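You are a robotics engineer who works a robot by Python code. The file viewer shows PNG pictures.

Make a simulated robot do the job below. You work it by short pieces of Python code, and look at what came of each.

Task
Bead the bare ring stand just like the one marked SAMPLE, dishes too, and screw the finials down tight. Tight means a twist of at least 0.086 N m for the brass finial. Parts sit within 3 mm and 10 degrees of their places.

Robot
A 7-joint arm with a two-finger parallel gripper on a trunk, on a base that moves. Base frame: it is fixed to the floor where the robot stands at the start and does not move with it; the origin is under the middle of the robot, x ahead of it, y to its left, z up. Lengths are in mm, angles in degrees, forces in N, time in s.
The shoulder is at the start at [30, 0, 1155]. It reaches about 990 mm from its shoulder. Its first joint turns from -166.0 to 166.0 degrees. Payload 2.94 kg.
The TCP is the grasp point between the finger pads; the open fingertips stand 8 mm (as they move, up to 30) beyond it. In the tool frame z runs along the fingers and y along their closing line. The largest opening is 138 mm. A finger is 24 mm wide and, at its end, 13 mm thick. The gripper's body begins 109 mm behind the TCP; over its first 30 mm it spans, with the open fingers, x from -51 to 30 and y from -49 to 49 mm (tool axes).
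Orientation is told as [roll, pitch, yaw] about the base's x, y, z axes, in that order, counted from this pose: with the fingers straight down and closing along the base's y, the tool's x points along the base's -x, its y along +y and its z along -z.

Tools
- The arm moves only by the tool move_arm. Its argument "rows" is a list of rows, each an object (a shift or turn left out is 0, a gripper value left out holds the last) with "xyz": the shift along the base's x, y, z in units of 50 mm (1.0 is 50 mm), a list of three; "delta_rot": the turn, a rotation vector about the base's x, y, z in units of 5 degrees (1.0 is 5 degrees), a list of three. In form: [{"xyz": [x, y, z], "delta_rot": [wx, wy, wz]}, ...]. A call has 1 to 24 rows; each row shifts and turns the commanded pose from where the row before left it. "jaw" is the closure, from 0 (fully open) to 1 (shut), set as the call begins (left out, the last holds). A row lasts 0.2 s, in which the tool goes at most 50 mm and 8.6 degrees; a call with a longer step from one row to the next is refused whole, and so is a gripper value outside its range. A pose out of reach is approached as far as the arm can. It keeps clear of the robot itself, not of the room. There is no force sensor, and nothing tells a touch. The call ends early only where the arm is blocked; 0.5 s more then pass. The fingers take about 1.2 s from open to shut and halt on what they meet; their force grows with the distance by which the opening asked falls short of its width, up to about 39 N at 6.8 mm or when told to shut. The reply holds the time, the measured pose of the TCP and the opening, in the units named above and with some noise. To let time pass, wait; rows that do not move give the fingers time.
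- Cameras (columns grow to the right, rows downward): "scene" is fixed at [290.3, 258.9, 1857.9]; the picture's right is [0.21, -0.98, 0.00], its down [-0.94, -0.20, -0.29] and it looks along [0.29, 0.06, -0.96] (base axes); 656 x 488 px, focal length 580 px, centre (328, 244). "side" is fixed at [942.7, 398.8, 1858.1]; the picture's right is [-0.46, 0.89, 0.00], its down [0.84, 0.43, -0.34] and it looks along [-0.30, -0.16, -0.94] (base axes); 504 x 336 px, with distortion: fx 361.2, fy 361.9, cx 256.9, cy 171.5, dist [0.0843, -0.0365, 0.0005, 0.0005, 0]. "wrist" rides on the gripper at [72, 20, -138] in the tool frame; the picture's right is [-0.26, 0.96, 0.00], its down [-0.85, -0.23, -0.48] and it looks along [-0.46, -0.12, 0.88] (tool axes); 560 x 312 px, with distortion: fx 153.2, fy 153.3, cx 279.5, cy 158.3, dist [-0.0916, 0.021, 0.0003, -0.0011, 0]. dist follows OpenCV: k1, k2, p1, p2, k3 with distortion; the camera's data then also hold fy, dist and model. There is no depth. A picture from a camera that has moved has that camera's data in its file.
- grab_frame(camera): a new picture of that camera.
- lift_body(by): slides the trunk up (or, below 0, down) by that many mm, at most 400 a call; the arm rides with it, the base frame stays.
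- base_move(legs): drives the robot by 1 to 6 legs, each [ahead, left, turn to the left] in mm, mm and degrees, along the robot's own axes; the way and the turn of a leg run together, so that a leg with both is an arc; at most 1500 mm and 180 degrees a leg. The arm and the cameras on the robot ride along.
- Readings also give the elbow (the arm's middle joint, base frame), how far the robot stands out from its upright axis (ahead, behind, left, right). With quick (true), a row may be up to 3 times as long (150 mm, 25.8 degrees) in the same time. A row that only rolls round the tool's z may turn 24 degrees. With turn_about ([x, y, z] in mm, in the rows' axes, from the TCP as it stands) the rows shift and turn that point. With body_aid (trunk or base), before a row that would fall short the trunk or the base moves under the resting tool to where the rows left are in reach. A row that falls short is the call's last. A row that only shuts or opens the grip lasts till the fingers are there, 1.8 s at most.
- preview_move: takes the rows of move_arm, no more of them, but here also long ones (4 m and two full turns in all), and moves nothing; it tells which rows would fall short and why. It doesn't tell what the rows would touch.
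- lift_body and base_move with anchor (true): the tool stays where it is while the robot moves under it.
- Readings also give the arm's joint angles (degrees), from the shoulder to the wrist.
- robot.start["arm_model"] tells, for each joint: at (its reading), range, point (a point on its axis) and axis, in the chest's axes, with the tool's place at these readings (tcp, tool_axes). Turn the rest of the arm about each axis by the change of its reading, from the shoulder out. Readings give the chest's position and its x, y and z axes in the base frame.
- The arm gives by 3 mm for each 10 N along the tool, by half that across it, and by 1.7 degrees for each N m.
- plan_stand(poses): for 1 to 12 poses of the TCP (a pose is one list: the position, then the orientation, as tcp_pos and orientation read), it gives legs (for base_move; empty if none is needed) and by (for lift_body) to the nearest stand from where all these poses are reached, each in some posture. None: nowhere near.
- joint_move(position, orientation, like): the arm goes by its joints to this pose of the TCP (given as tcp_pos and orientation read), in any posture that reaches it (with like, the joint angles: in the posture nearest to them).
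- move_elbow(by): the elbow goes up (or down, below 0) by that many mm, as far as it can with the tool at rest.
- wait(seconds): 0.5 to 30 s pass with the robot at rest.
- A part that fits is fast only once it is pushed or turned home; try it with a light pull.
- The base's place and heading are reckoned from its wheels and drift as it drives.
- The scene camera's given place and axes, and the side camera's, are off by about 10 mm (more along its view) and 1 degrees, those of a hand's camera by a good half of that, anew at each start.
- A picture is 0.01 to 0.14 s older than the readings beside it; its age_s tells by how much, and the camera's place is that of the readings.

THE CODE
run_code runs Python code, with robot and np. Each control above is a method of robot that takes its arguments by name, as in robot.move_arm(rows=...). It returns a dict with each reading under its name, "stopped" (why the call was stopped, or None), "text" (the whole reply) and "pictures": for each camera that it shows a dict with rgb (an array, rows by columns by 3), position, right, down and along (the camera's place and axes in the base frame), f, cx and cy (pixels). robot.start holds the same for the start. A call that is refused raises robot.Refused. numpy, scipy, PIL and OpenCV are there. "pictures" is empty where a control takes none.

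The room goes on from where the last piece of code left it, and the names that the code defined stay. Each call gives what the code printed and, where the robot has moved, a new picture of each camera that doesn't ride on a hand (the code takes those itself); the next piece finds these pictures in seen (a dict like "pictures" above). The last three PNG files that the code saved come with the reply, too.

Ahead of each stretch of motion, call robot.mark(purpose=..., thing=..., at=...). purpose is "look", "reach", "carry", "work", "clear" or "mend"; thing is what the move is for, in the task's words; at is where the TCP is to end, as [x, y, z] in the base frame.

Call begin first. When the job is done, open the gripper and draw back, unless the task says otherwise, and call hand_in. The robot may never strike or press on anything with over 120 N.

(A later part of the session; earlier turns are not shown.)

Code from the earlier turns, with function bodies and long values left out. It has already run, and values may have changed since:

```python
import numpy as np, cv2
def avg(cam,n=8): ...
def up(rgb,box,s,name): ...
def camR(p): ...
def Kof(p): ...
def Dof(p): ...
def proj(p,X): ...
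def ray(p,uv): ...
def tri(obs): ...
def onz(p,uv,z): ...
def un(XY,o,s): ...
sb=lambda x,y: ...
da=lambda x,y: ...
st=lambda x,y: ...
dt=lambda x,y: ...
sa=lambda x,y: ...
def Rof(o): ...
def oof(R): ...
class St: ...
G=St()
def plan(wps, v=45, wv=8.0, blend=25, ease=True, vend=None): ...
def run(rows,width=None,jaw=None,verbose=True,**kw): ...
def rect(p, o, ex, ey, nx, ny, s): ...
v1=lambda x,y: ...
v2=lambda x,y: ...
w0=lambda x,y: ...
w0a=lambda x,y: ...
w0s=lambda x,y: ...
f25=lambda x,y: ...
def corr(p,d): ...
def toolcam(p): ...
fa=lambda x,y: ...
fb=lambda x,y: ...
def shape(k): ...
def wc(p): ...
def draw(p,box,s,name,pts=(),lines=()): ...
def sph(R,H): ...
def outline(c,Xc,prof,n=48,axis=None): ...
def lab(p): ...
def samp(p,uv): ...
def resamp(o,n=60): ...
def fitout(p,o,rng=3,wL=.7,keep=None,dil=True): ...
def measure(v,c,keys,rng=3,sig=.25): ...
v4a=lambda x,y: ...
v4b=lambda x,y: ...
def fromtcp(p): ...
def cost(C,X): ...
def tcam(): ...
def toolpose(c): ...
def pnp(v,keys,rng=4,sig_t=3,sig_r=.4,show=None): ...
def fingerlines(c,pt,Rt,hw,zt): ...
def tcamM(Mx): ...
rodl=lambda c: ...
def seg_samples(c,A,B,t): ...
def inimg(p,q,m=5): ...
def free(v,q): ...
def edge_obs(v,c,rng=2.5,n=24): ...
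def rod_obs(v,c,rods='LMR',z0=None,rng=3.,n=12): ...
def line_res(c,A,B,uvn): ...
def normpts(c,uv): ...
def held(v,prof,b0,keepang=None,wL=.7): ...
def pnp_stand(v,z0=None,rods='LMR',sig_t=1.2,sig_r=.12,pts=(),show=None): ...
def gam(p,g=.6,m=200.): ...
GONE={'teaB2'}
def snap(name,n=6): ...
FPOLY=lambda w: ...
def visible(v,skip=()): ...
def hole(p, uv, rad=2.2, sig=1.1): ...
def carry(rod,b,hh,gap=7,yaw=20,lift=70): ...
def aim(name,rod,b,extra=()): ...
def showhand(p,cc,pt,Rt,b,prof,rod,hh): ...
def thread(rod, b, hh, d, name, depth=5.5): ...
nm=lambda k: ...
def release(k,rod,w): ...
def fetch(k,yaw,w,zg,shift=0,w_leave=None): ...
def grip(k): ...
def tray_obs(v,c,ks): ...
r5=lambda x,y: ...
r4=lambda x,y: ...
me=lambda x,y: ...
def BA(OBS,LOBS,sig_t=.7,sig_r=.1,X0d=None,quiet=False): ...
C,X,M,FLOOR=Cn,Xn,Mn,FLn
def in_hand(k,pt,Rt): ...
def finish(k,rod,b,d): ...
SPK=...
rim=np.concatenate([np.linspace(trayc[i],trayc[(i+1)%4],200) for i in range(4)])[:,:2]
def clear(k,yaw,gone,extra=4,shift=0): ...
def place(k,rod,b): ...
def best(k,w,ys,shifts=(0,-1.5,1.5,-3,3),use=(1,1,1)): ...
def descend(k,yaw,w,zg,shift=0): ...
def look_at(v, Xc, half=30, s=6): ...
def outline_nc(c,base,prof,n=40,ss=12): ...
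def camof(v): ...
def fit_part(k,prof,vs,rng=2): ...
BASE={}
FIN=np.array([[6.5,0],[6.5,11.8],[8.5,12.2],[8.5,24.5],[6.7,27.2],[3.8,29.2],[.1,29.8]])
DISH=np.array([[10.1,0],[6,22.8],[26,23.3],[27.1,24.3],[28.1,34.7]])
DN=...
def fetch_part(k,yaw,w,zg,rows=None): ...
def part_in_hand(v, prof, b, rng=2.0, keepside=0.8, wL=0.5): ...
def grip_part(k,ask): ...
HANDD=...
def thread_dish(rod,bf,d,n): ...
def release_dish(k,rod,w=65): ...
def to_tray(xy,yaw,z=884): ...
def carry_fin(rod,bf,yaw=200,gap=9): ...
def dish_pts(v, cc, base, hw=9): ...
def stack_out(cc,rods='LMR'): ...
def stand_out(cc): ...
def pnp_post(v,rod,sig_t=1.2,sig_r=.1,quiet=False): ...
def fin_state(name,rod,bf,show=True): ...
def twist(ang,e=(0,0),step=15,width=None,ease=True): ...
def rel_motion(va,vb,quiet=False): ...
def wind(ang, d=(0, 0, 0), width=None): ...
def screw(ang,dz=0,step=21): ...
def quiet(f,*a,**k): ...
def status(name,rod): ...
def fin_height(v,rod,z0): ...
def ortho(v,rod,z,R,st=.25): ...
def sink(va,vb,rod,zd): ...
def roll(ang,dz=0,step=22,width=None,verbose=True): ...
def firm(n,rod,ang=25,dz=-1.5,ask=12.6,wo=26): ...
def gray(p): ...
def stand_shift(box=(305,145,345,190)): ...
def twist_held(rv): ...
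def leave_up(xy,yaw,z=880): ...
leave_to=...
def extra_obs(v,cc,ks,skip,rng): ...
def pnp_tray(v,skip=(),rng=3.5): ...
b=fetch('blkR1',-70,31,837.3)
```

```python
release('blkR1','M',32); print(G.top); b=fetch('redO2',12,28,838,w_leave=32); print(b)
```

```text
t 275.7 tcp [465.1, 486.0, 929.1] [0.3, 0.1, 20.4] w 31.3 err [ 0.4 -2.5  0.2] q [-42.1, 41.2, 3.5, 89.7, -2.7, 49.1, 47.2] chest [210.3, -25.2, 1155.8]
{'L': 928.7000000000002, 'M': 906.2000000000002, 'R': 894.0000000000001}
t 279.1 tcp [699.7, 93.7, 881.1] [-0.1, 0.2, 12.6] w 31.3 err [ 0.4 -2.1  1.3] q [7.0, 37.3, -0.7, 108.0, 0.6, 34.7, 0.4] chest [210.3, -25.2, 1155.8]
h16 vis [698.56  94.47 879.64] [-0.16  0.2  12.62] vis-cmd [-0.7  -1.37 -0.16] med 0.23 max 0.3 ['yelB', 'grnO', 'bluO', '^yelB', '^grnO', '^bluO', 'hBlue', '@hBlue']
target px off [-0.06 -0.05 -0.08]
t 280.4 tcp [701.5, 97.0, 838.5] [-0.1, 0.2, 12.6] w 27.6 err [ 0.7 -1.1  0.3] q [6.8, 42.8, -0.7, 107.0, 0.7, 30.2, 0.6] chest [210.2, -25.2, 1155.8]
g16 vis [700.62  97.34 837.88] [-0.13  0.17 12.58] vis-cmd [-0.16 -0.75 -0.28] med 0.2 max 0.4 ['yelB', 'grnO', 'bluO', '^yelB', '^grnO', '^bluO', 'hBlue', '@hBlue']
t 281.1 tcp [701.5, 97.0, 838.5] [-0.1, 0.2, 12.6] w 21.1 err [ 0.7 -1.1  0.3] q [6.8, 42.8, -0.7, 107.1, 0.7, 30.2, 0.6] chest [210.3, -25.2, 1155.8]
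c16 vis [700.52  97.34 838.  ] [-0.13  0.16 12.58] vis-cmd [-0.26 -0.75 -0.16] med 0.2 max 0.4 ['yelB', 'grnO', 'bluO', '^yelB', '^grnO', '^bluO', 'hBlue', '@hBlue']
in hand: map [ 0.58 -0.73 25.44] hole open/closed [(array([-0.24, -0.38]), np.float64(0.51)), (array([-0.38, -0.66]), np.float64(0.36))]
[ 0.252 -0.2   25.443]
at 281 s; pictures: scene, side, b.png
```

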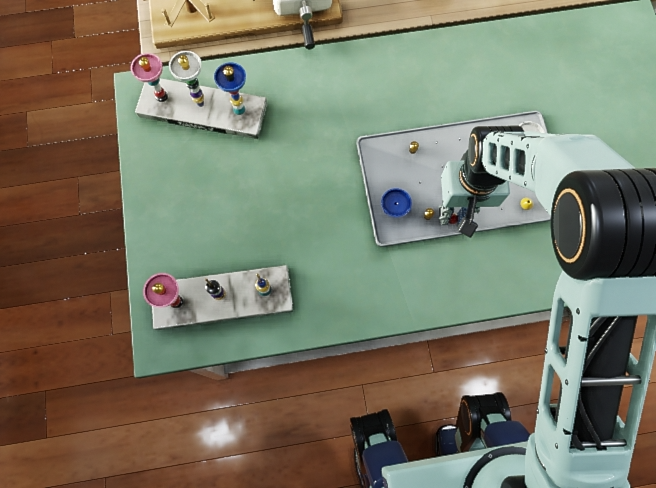

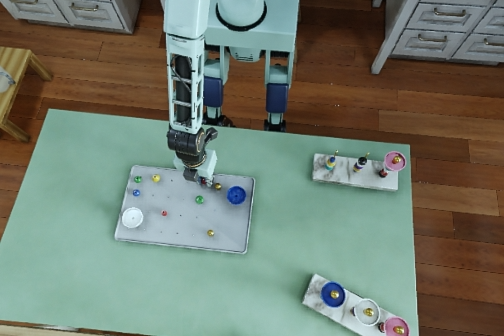

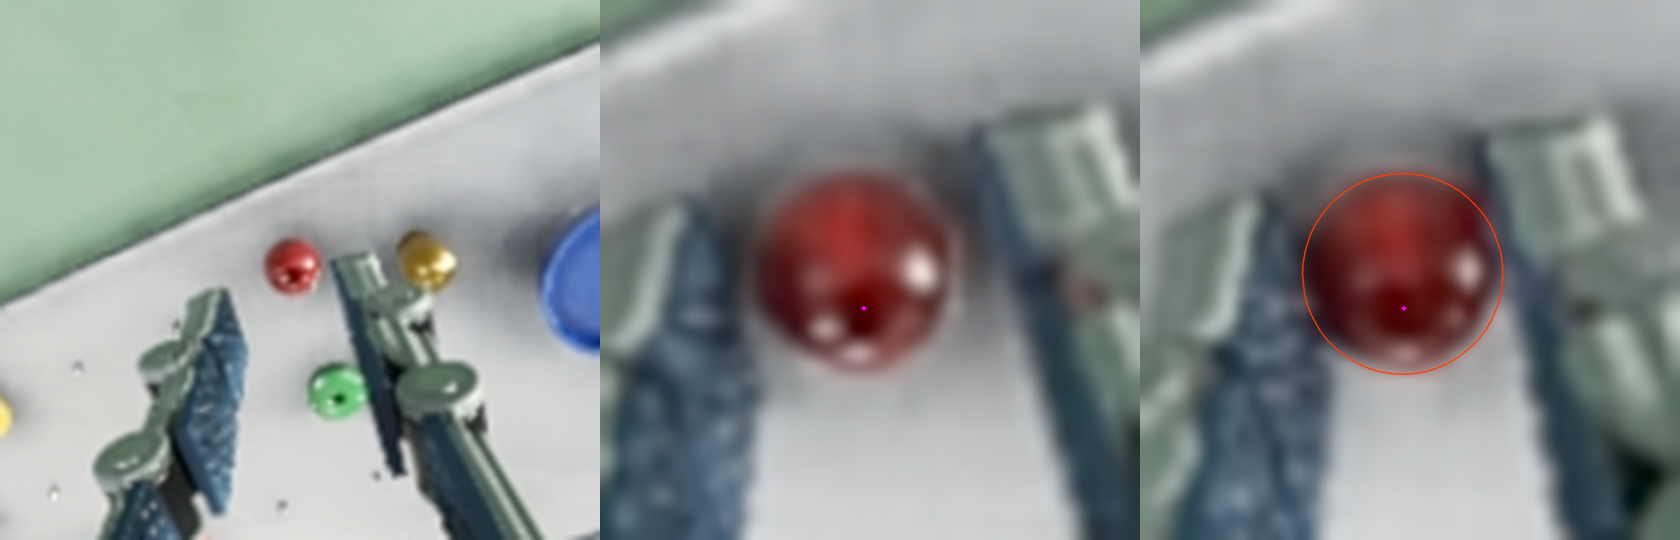

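```python
place('redO2','R',b)
print([(y,np.round(clear('grnO',y,GONE,3.7),1).tolist()) for y in range(-90,91,10)]); print([np.round(s[:2]-X['grnO'][:2],1) for s in SPK if np.linalg.norm(s[:2]-X['grnO'][:2])<50], np.linalg.norm(rim-X['grnO'][:2],axis=1).min())
```

```text
t 284.1 tcp [491.1, 408.4, 984.7] [0.1, 0.1, 20.4] w 21.1 err [-0.2 -2.  -2.1] q [-34.2, 28.7, 5.1, 101.1, -3.0, 50.3, 41.4] chest [210.4, -25.1, 1155.8]
a16 vis [491.54 409.96 985.53] [ 0.15  0.15 20.37] vis-read [ 0.06 -0.35 -0.84] vis-cmd [ 0.23 -0.42 -1.3 ] rms 0.14 58
part->rod [  0.75   1.28 -14.55]
hole in hand [-1.64  0.22] 0.48
t 285.2 tcp [492.2, 411.5, 976.0] [0.1, 0.0, 20.5] w 21.1 err [ 0.1 -0.2 -0. ] q [-34.2, 29.7, 5.0, 101.3, -3.1, 49.0, 41.3] chest [210.3, -25.2, 1155.8]
t16 vis [492.6  410.5  976.01] [ 0.19  0.07 20.39] vis-read [ 0.28 -1.14  0.05] vis-cmd [ 0.54 -1.16 -0.03] rms 0.14 57
part->rod [-0.34  0.71 -5.02]
lag -1.27
t 286.2 tcp [492.3, 411.2, 931.0] [0.1, 0.0, 20.4] w 21.1 err [ 0.4 -0.9  0.8] q [-33.7, 34.2, 5.8, 102.7, -4.6, 43.2, 42.6] chest [210.3, -25.3, 1155.5]
t16e vis [492.45 410.97 930.4 ] [ 0.19  0.1  20.37] vis-read [ 0.11 -1.   -0.04] vis-cmd [ 0.6  -1.12  0.18] rms 0.2 61
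part->rod [-0.18  0.25 40.58]
gap under part 1.71
[(-90, [1.9, 1.4, -2.0]), (-80, [2.2, 5.3, -2.0]), (-70, [3.8, 9.8, -2.0]), (-60, [4.2, 5.8, -2.0]), (-50, [3.3, 1.7, -1.0]), (-40, [1.7, 0.0, 0.5]), (-30, [2.7, 0.0, 2.2]), (-20, [6.0, 0.0, 4.0]), (-10, [10.4, 0.0, 5.9]), (0, [12.7, 0.0, 6.7]), (10, [12.0, 0.0, 4.7]), (20, [13.2, 0.0, 2.9]), (30, [14.5, 0.0, 1.1]), (40, [14.1, 0.0, -0.4]), (50, [12.4, 0.0, -1.8]), (60, [12.1, 0.0, -2.0]), (70, [8.6, 0.0, -2.0]), (80, [4.4, 0.0, -2.0]), (90, [1.9, 1.4, -2.0])]
[array([-11.3,   0.6])] 22.03161114852099
at 286 s; pictures: scene, side, a.png, c.png
```

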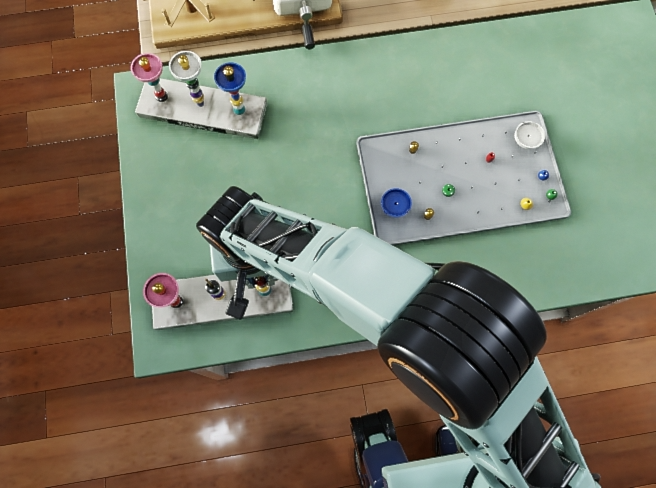

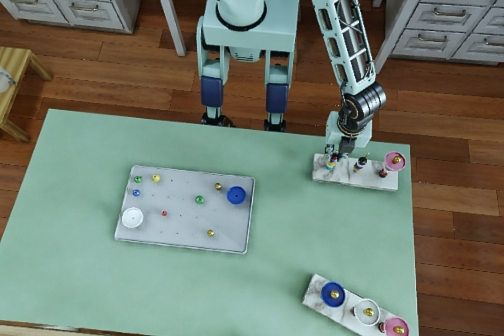

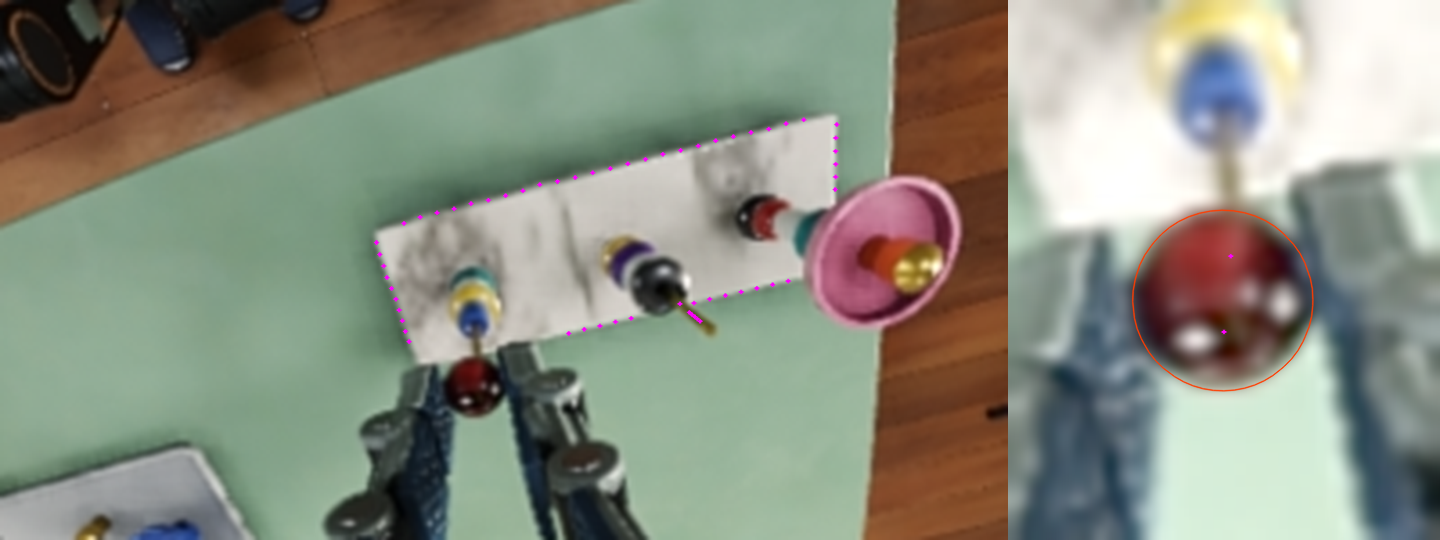

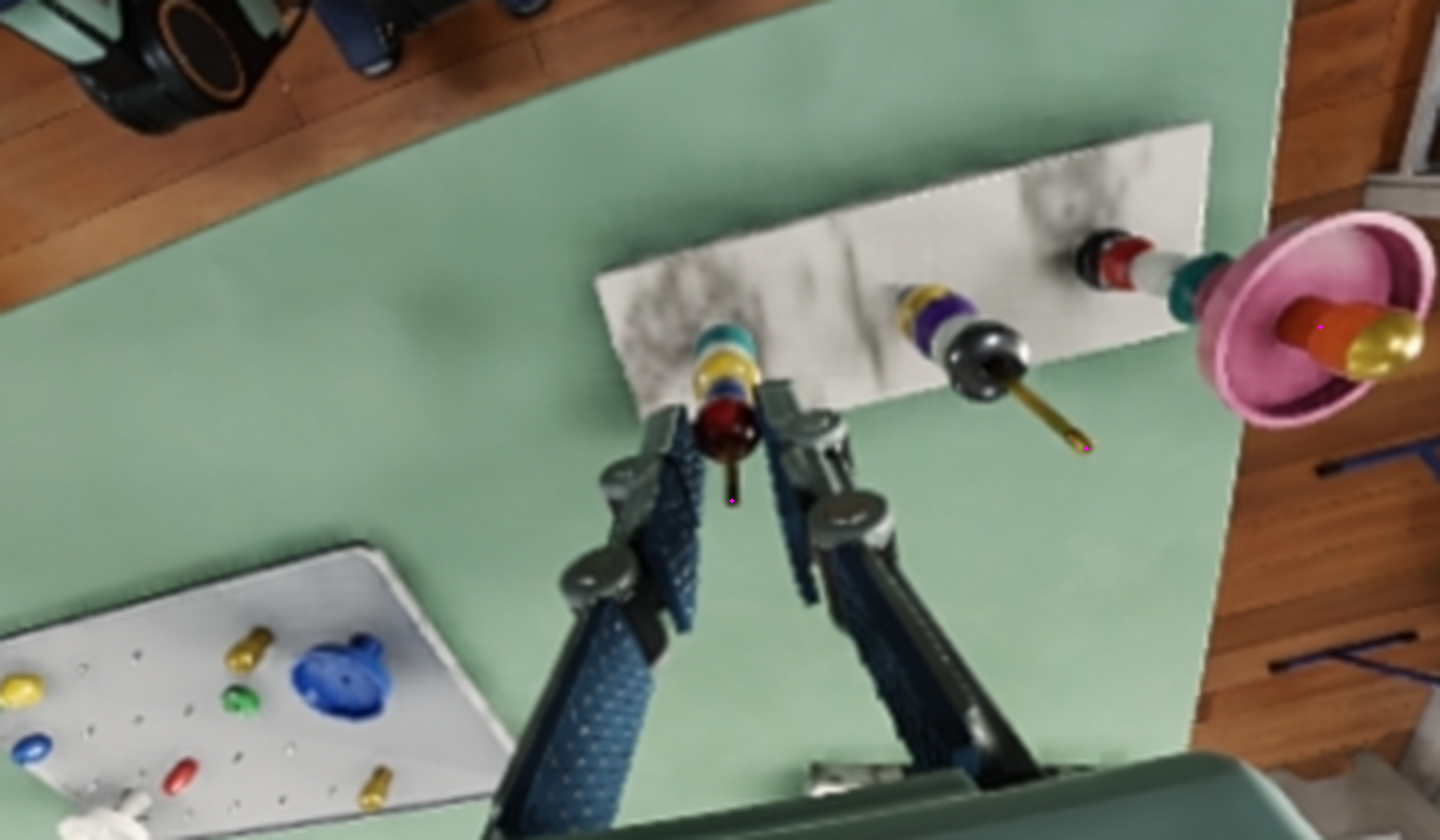

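```python
for y in range(-55,11,5): print(y,[(s,np.round(clear('grnO',y,GONE,3.2,s),1).tolist()) for s in(0,-1.5,-3,-4.5)])
print(X['yelB'],X['bluO'],X['grnO'],[s for s in SPK if np.linalg.norm(s[:2]-X['grnO'][:2])<50])
p=G.views['h16']; cc=p['cc']
draw(gam(p,.8,240),(60,110,260,250),6,'a.png',[proj(cc,s)[0] for s in SPK if np.linalg.norm(s[:2]-X['grnO'][:2])<50],[proj(cc,np.c_[rim,np.full(len(rim),809.3)])])
```

```text
-55 [(0, [4.4, 3.8, -1.6]), (-1.5, [4.4, 5.3, -1.6]), (-3, [4.4, 6.7, -1.6]), (-4.5, [4.4, 8.2, -1.6])]
-50 [(0, [3.8, 1.9, -1.0]), (-1.5, [3.8, 3.3, -1.0]), (-3, [3.8, 4.7, -1.0]), (-4.5, [3.9, 6.1, -1.0])]
-45 [(0, [2.9, 0.2, -0.3]), (-1.5, [3.0, 1.6, -0.3]), (-3, [3.3, 2.9, -0.3]), (-4.5, [3.7, 4.2, -0.3])]
-40 [(0, [2.2, 0.0, 0.5]), (-1.5, [2.7, 0.0, 0.5]), (-3, [3.4, 1.2, 0.5]), (-4.5, [4.2, 2.5, 0.5])]
-35 [(0, [2.2, 0.0, 1.3]), (-1.5, [3.1, 0.0, 1.3]), (-3, [4.1, 0.0, 1.3]), (-4.5, [5.2, 0.9, 1.3])]
-30 [(0, [3.0, 0.0, 2.2]), (-1.5, [4.1, 0.0, 2.2]), (-3, [5.4, 0.0, 2.2]), (-4.5, [6.6, 0.0, 2.2])]
-25 [(0, [4.3, 0.0, 3.1]), (-1.5, [5.7, 0.0, 3.1]), (-3, [7.0, 0.0, 3.1]), (-4.5, [8.4, 0.0, 3.1])]
-20 [(0, [6.1, 0.0, 4.0]), (-1.5, [7.5, 0.0, 4.0]), (-3, [9.0, 0.0, 4.0]), (-4.5, [10.5, 0.0, 4.0])]
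-15 [(0, [8.2, 0.0, 5.0]), (-1.5, [9.7, 0.0, 5.0]), (-3, [11.2, 0.0, 5.0]), (-4.5, [12.7, 0.0, 5.0])]
-10 [(0, [10.4, 0.0, 5.9]), (-1.5, [11.9, 0.0, 5.9]), (-3, [12.8, 0.0, 5.9]), (-4.5, [11.6, 0.0, 5.9])]
-5 [(0, [12.5, 0.0, 6.9]), (-1.5, [12.9, 0.0, 6.9]), (-3, [11.8, 0.0, 6.9]), (-4.5, [10.7, 0.0, 6.9])]
0 [(0, [13.1, 0.0, 6.7]), (-1.5, [12.1, 0.0, 6.7]), (-3, [11.2, 0.0, 6.7]), (-4.5, [10.3, 0.0, 6.7])]
5 [(0, [12.5, 0.0, 5.7]), (-1.5, [11.8, 0.0, 5.7]), (-3, [11.1, 0.0, 5.7]), (-4.5, [10.5, 0.0, 5.7])]
10 [(0, [12.5, 0.0, 4.7]), (-1.5, [12.0, 0.0, 4.7]), (-3, [11.6, 0.0, 4.7]), (-4.5, [11.3, 0.0, 4.7])]
[758.732 -37.155 812.944] [824.336 -62.963 812.473] [787.66  -82.432 812.448] [array([776.356, -81.814, 805.   ])]
at 286 s; pictures: a.png
```

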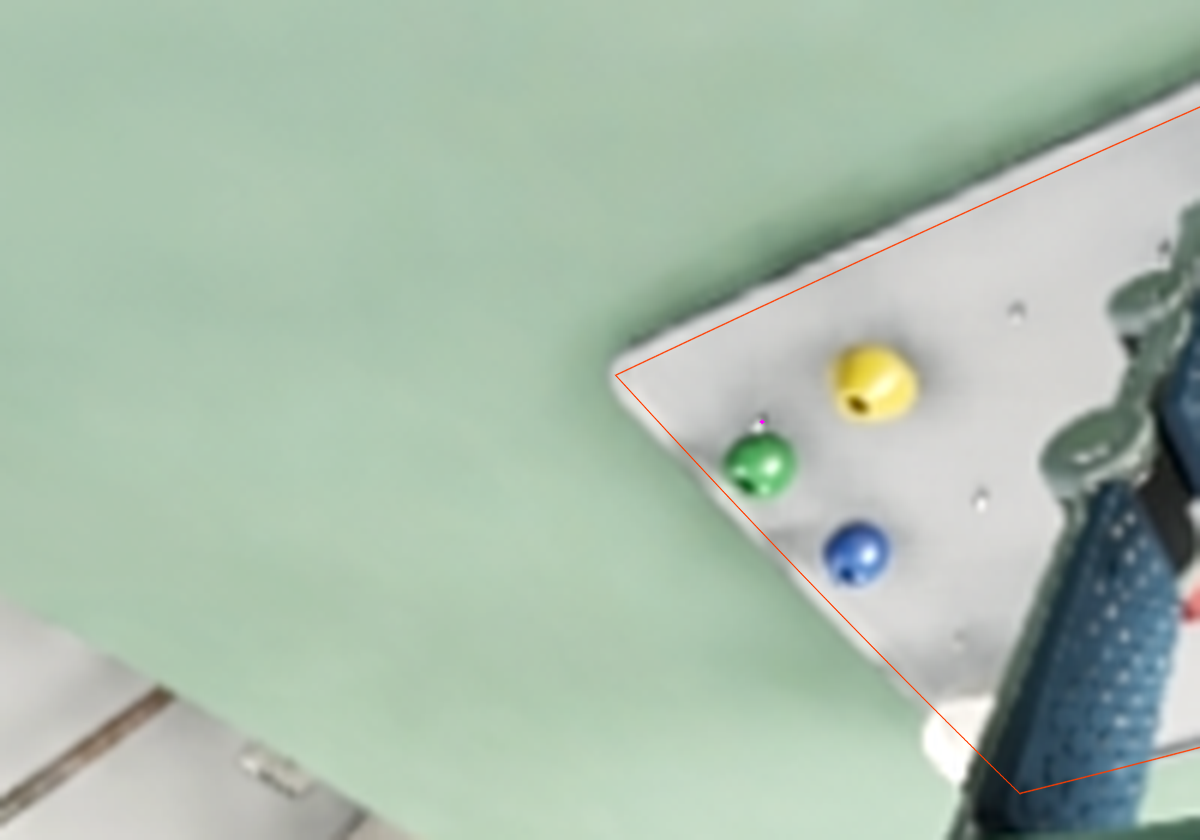

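```python
release('redO2','R',27.5); print(G.top); b=fetch('grnO',-38,27.5,839.2,shift=-4); print(b)
```

```text
t 286.8 tcp [492.2, 411.3, 931.1] [0.1, 0.0, 20.4] w 26.7 err [ 0.3 -0.8  0.9] q [-33.7, 34.2, 5.8, 102.6, -4.6, 43.3, 42.6] chest [210.3, -25.2, 1155.5]
{'L': 928.7000000000002, 'M': 906.2000000000002, 'R': 912.5000000000001}
t 290.7 tcp [783.8, -81.7, 879.4] [-0.1, -0.1, -37.3] w 26.7 err [ 0.1 -1.1 -0.4] q [20.5, 46.4, -10.8, 90.3, 11.0, 44.3, 22.6] chest [210.2, -25.2, 1155.5]
h17 vis [784.15 -81.25 879.02] [ -0.16  -0.07 -37.3 ] vis-cmd [ 0.44 -0.68 -0.78] med 0.26 max 0.4 ['yelB', 'redV', '^yelB', '^redV', 'hWhite', '@hWhite']
target px off [-0.04 -0.13 -0.05]
t 292.0 tcp [784.6, -80.6, 840.7] [-0.2, -0.1, -37.3] w 26.7 err [ 0.4 -1.5  0.7] q [20.8, 50.8, -10.0, 89.9, 11.7, 40.4, 22.3] chest [210.3, -25.2, 1155.5]
g17 vis [784.97 -79.59 839.33] [ -0.26  -0.13 -37.29] vis-cmd [ 0.76 -0.53 -0.65] med 0.29 max 0.6 ['yelB', 'redV', '^yelB', '^redV', 'hWhite', '@hWhite']
t 292.7 tcp [784.5, -80.6, 840.8] [-0.3, 0.0, -37.8] w 21.2 err [ 0.3 -1.5  0.8] q [20.7, 50.8, -10.2, 89.9, 11.8, 40.4, 22.7] chest [210.3, -25.2, 1155.5]
c17 vis [784.95 -79.63 839.59] [ -0.26  -0.08 -37.78] vis-cmd [ 0.74 -0.57 -0.39] med 0.25 max 0.7 ['yelB', 'redV', '^yelB', '^redV', 'hWhite', '@hWhite']
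in hand: map [-3.82 -0.43 27.14] hole open/closed [(array([-3.87,  0.21]), np.float64(0.38)), (array([-3.89,  0.59]), np.float64(0.35))]
[-3.84  -0.2   27.144]
at 293 s; pictures: scene, side, b.png
```

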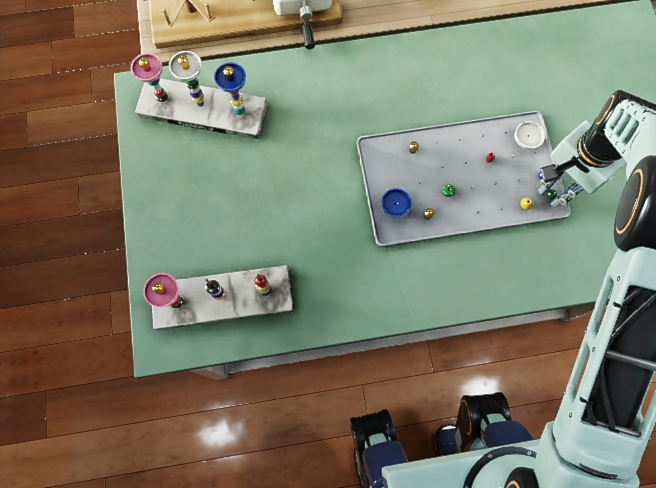

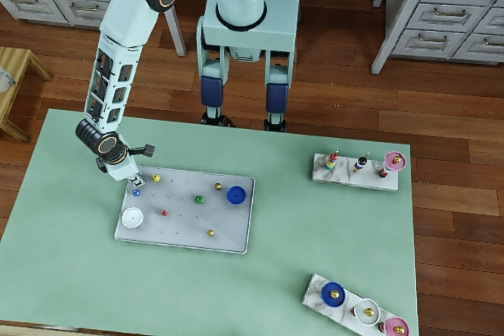

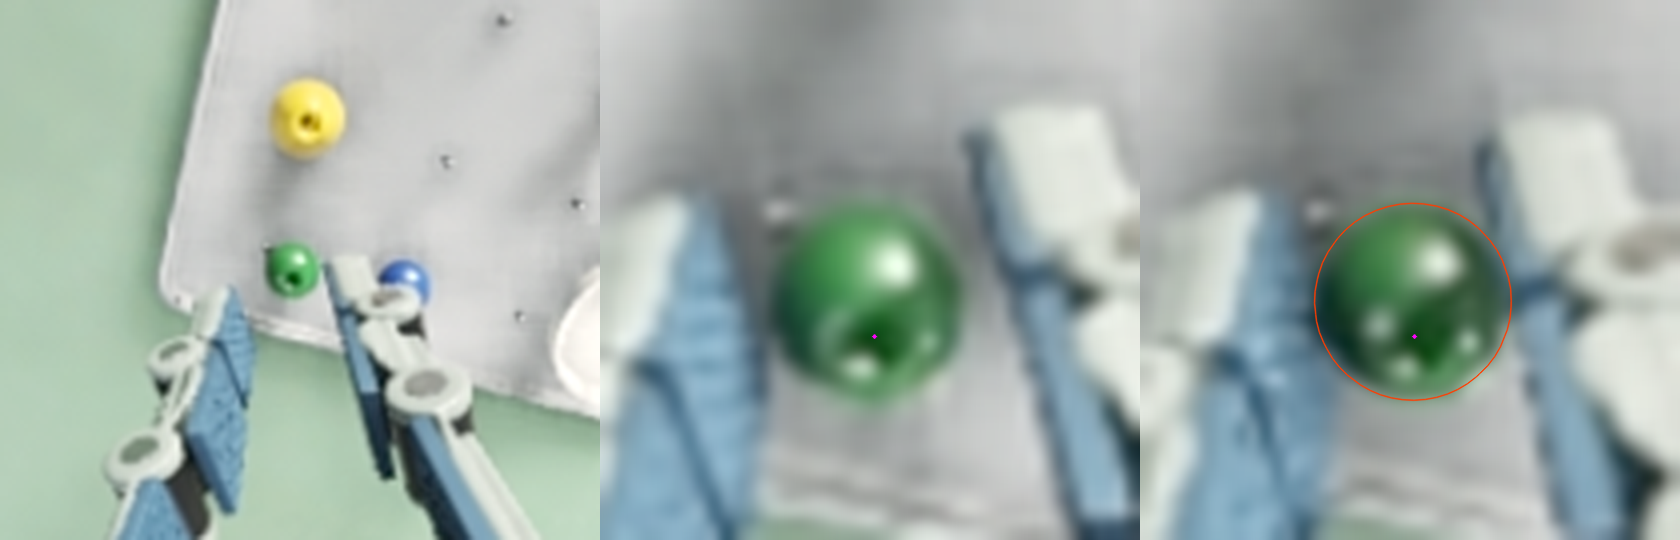

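```python
place('grnO','M',b)
```

```text
t 297.0 tcp [460.5, 483.8, 1001.9] [0.3, 0.2, 20.3] w 21.2 err [-0.3 -0.6  1.2] q [-40.0, 34.7, 7.0, 88.1, -4.4, 57.4, 48.8] chest [210.2, -25.3, 1155.5]
a17 vis [ 460.89  484.07 1000.5 ] [ 0.25  0.2  20.33] vis-read [-0.13 -0.48 -0.47] vis-cmd [ 0.11 -0.34 -0.23] rms 0.14 54
part->rod [  0.93   1.13 -15.61]
hole in hand [-4.67  0.94] 0.56
t 298.0 tcp [462.3, 484.8, 989.0] [0.2, 0.3, 20.3] w 21.2 err [ 0.6 -0.7  0.1] q [-40.0, 36.0, 6.8, 88.1, -4.5, 56.2, 48.8] chest [210.3, -25.2, 1155.5]
t17 vis [462.55 485.32 988.45] [ 0.17  0.23 20.32] vis-read [ 0.22 -0.14 -0.23] vis-cmd [ 0.84 -0.22 -0.42] rms 0.13 53
part->rod [-0.73 -0.07 -3.56]
lag 0.19
t 298.8 tcp [462.0, 483.4, 944.4] [0.2, 0.2, 20.3] w 21.2 err [ 0.7 -2.1 -0.1] q [-39.6, 39.7, 7.4, 90.0, -5.8, 50.6, 49.7] chest [210.3, -25.2, 1155.6]
t17e vis [462.25 485.03 943.76] [ 0.17  0.17 20.32] vis-read [ 0.37 -0.09 -0.51] vis-cmd [ 0.98 -0.48 -0.75] rms 0.13 52
part->rod [-0.46  0.21 41.13]
gap under part 1.16
at 299 s; pictures: scene, side, a.png, c.png
```

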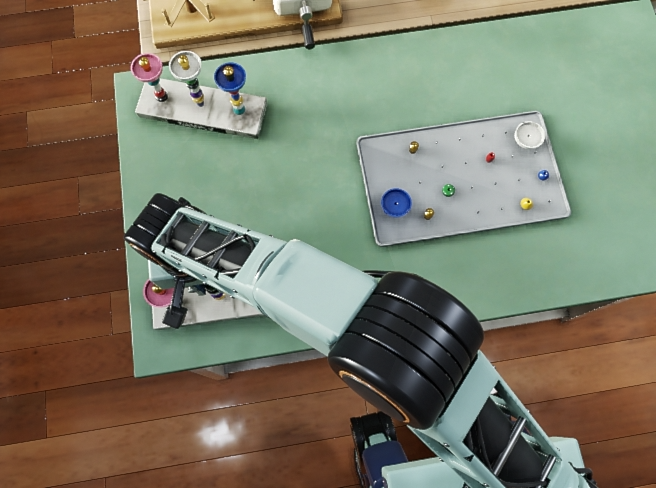

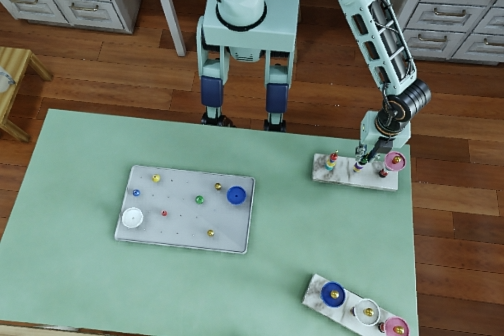

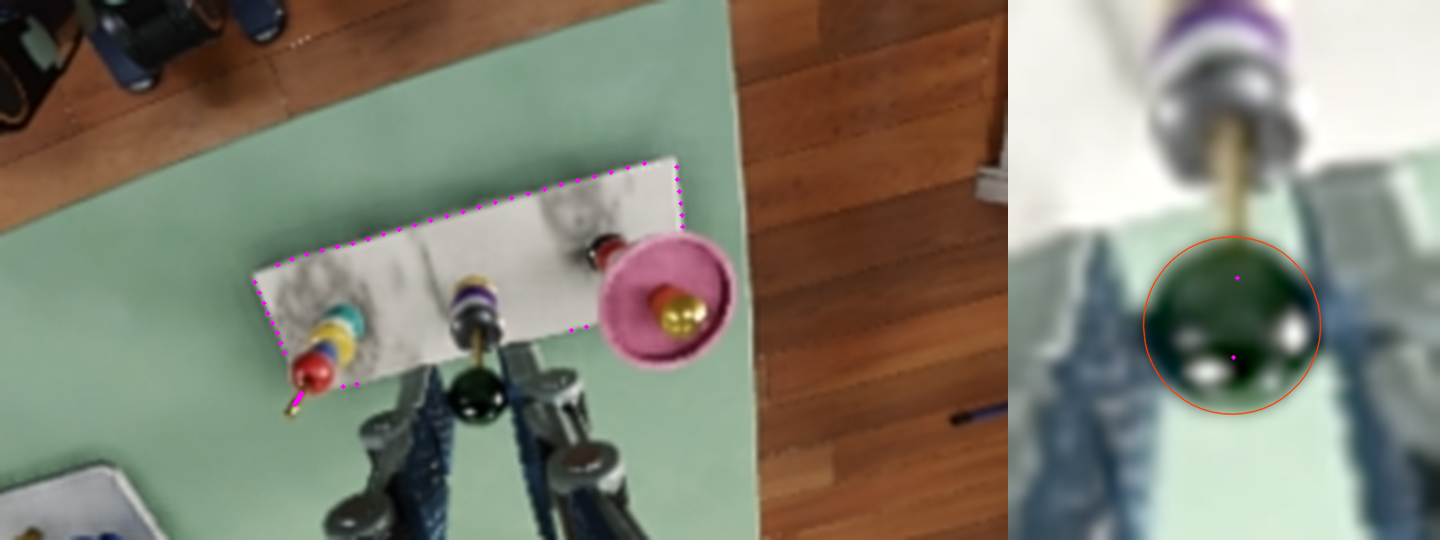

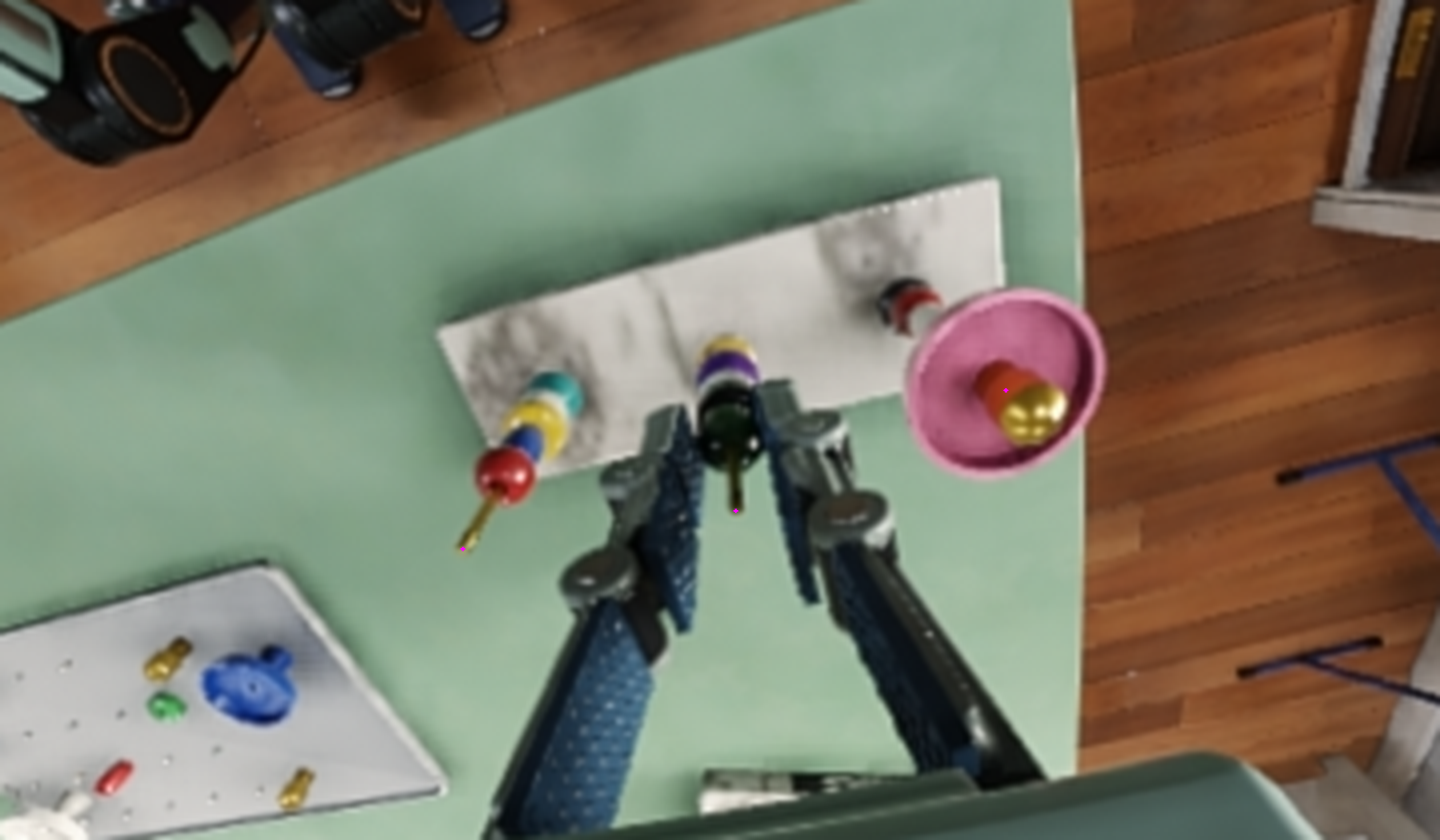

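```python
def fetch_part(k,yaw,w,zg,rows=None,w_leave=None):
    G.n+=1; n=str(G.n); prof=FIN if k[0]=='f' else DISH
    robot.mark(purpose='reach',thing=DN[k],at=[round(BASE[k][0]),round(BASE[k][1]),zg])
    run(rows or leave_to(BASE[k],yaw,884),width=w_leave or w)
    p=snap('h'+n); cc,pt,Rt=pnp_tray('h'+n,[k])
    d=BASE[k]+[0,0,25]-(pt+Rt@[0,-.2,20]); d[2]=zg-pt[2]
    x,s=fitout(p,outline_nc(cc,BASE[k],prof),2.5,wL=.5); print('target px off',x.round(2))
    draw(p,(170,40,470,220),5,'a.png',[],p['L']+[outline_nc(cc,BASE[k],prof)])
    if np.hypot(*d[:2])>4 or np.hypot(*x[:2])>1.5: raise RuntimeError('look')
    run(plan([(G.cp+[d[0],d[1],-9],G.cR),(G.cp+d,G.cR)],v=14,blend=4),width=w)
    p=snap('g'+n); cc,pt,Rt=pnp_tray('g'+n,[k])
    if pt[2]>zg+1.8: raise RuntimeError('held back')
print([(y,np.round(clear('hBlue',y,GONE,5),1).tolist()) for y in range(-40,71,10)]); print([(y,np.round(clear('hWhite',y,GONE,5),1).tolist()) for y in range(-40,71,10)]); print(DN)
```

```text
[(-40, [18.9, 8.6, 117.4]), (-30, [12.4, 3.1, 116.2]), (-20, [8.8, 0.0, 111.1]), (-10, [9.7, 0.0, 103.5]), (0, [10.1, 0.0, 96.1]), (10, [8.7, 0.0, 89.7]), (20, [10.4, 0.0, 84.8]), (30, [16.0, 0.0, 81.7]), (40, [23.4, 0.0, 80.8]), (50, [31.0, 0.0, 82.0]), (60, [37.0, 0.0, 81.5]), (70, [41.3, 2.6, 80.8])]
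[(-40, [22.3, 9.7, -2.0]), (-30, [25.3, 4.3, -2.0]), (-20, [30.8, 0.2, -2.0]), (-10, [37.9, 0.0, -2.0]), (0, [37.2, 0.0, -1.3]), (10, [31.6, 0.0, 5.1]), (20, [28.5, 0.0, 11.0]), (30, [28.5, 0.0, 7.1]), (40, [29.6, 0.0, 0.9]), (50, [28.4, 0.0, -2.0]), (60, [28.6, 0.0, -2.0]), (70, [32.0, 3.7, -2.0])]
{'hPink': 'pink dish', 'hBlue': 'blue dish', 'hWhite': 'white dish', 'fin1': 'brass finial', 'fin2': 'brass finial', 'fin3': 'brass finial'}
at 299 s; pictures: none, as the robot has not moved
```

```python
release('grnO','M',34); print(G.top)
HAND=HANDD
fetch_part('hBlue',25,66,853,w_leave=44)
b,bo,bc=grip_part('hBlue',52); print(b,bo,bc)
```

```text
t 299.6 tcp [462.1, 483.3, 944.3] [0.3, 0.3, 20.3] w 34.1 err [ 0.8 -2.2 -0.2] q [-39.5, 39.6, 7.4, 90.1, -5.7, 50.6, 49.7] chest [210.3, -25.2, 1155.6]
{'L': 928.7000000000002, 'M': 924.7000000000002, 'R': 912.5000000000001}
t 302.5 tcp [700.6, 208.9, 883.9] [0.2, 0.0, 25.0] w 43.7 err [-0.   1.2  0.1] q [-0.3, 41.5, 5.7, 99.0, -5.5, 39.9, 4.8] chest [210.3, -25.2, 1155.6]
h18 vis [701.51 207.55 883.37] [ 0.28  0.02 24.95] vis-cmd [ 0.91 -0.1  -0.43] med 0.38 max 0.6 ['grnR', 'yelB', 'bluO', 'redV', '^grnR', '^yelB', '^bluO', '^redV', 'hWhite', '@fin3', '@hWhite']
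target px off [ 0.09  0.06 -0.29]
t 303.7 tcp [700.7, 210.0, 852.4] [0.1, 0.1, 25.5] w 66.0 err [ 0.2  1.6 -1. ] q [-0.7, 45.0, 5.3, 98.8, -5.9, 36.5, 4.8] chest [210.3, -25.2, 1155.6]
g18 vis [700.91 208.31 851.86] [ 0.22  0.11 25.47] vis-cmd [ 0.46 -0.14 -1.57] med 0.37 max 0.6 ['yelB', 'bluO', 'redV', '^yelB', '^bluO', '^redV', 'hWhite', '@grnR', '@fin3', '@hWhite']
t 304.8 tcp [700.5, 209.9, 852.4] [0.1, 0.1, 25.5] w 56.0 err [ 0.   1.5 -1. ] q [-0.7, 45.0, 5.3, 98.8, -5.9, 36.5, 4.8] chest [210.3, -25.2, 1155.6]
c18 vis [700.98 208.24 851.7 ] [ 0.27  0.11 25.47] vis-cmd [ 0.53 -0.2  -1.73] med 0.25 max 1.0 ['grnR', 'yelB', 'bluO', 'redV', '^grnR', '^yelB', '^bluO', '^redV', 'hWhite', '@fin3', '@hWhite']
foot in hand, map [-0.47 -0.41 48.48]
g18 outline in hand [-0.61 -0.52 48.48] dil -0.25
c18 outline in hand [-1.04 -0.55 48.48] dil -0.41
hole [-1.68 -0.1  24.28] 0.58
hole [-1.89  0.18 24.28] 0.61
[-0.474 -0.2   48.483] [-0.608 -0.522 48.483] [-1.036 -0.551 48.483]
at 305 s; pictures: scene, side, a.png, b.png
```

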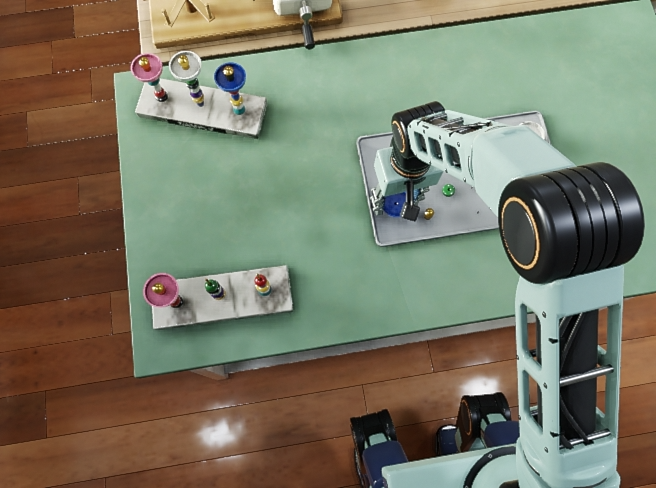

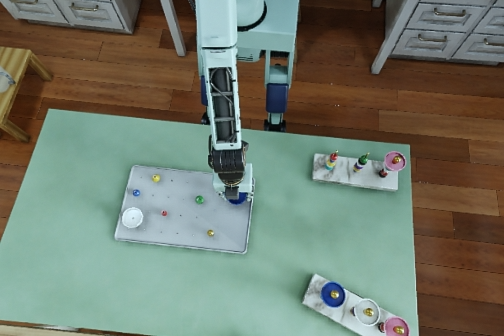

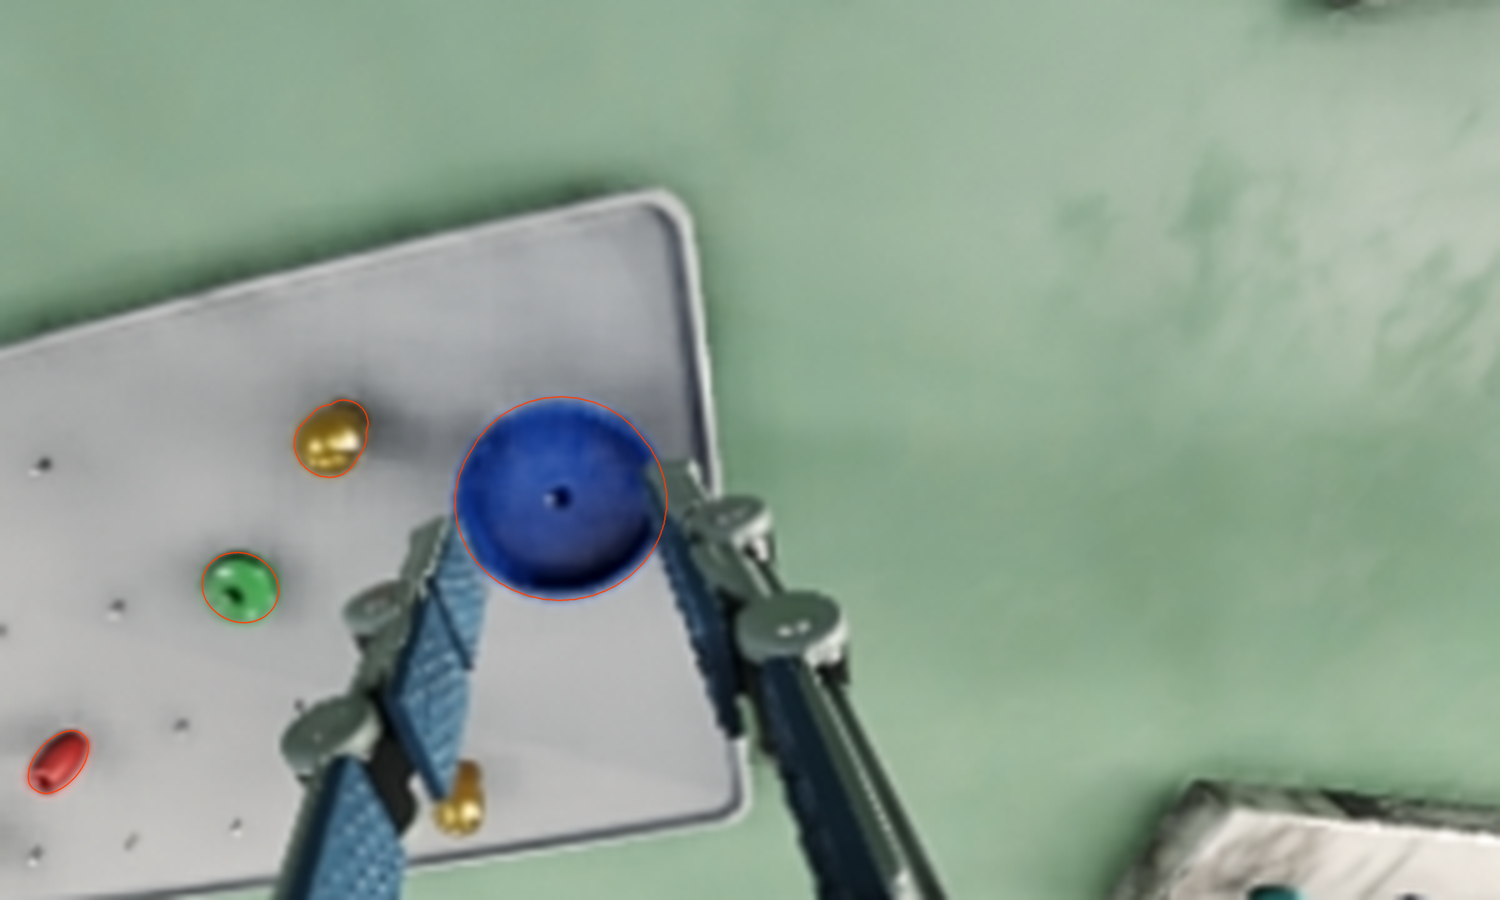

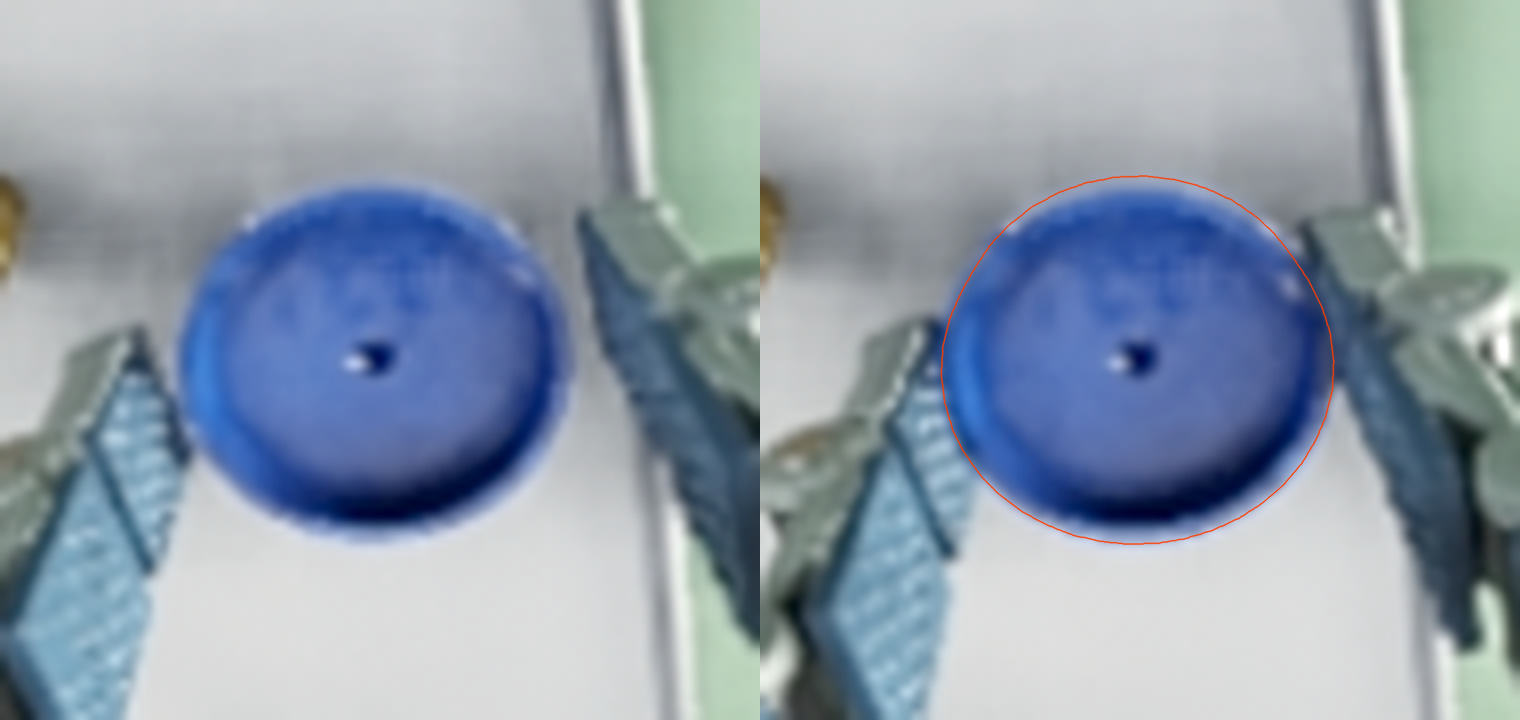

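```python
bf=np.array([-.85,-.4,48.5]); bd=bf-[0,0,17.4]
robot.mark(purpose='carry',thing='blue dish',at=[492,411,961])
carry('R',bd,17.4,lift=80)
p,cc,pt,Rt,d=aim('a18','R',bd); b2=part_in_hand('a18',DISH,bf); print(G.r['width'])
draw(p,(150,40,400,200),6,'a.png',[o[2] for o in p['lobs']],[outline_nc(tcam(),bf,DISH*[1,-1])])
if np.hypot(*d[:2])<4 and np.hypot(*(b2-bf)[:2])<1 and len(p['lobs'])>25: thread_dish('R',bf,d,'18')
```

```text
t 307.7 tcp [489.3, 409.0, 999.0] [0.0, 0.0, 20.3] w 56.0 err [-0.9 -1.2 -1.6] q [-30.6, 27.6, 10.0, 100.4, -5.8, 52.4, 43.8] chest [210.6, -25.4, 1154.5]
a18 vis [490.77 409.46 999.42] [ 0.1   0.06 20.25] vis-read [ 0.74 -0.52 -1.08] vis-cmd [ 0.57 -0.73 -1.22] rms 0.18 55
part->rod [  0.38   1.58 -22.78]
a18 outline in hand [-0.88 -0.46 48.5 ] dil -0.28
56.0
t 308.7 tcp [491.1, 410.2, 988.2] [0.0, 0.0, 20.3] w 56.0 err [ 0.5 -1.6 -1.6] q [-30.8, 28.8, 9.8, 100.6, -6.0, 51.2, 44.0] chest [210.6, -25.4, 1154.5]
t18 vis [491.2  411.23 988.4 ] [ 0.06  0.06 20.32] vis-read [ 0.18 -0.25 -0.92] vis-cmd [ 0.62 -0.54 -1.36] rms 0.14 57
part->rod [ -0.06  -0.17 -11.76]
t18 outline in hand [-1.04 -0.5  48.5 ] dil -0.36
lag 0.14
t 310.0 tcp [492.6, 410.2, 962.1] [0.0, 0.0, 20.3] w 56.0 err [ 2.1 -1.5 -1.1] q [-31.0, 31.2, 9.4, 101.8, -6.6, 47.6, 44.3] chest [210.7, -25.4, 1154.5]
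t18e vis [491.62 410.75 961.62] [ 0.11  0.13 20.36] vis-read [ 0.3  -0.61 -1.26] vis-cmd [ 1.08 -0.93 -1.54] rms 0.17 58
part->rod [-0.44  0.31 15.02]
gap under dish 0.62
t18e outline in hand [-1.03 -0.45 48.5 ] dil -0.35
at 310 s; pictures: scene, side, a.png
```

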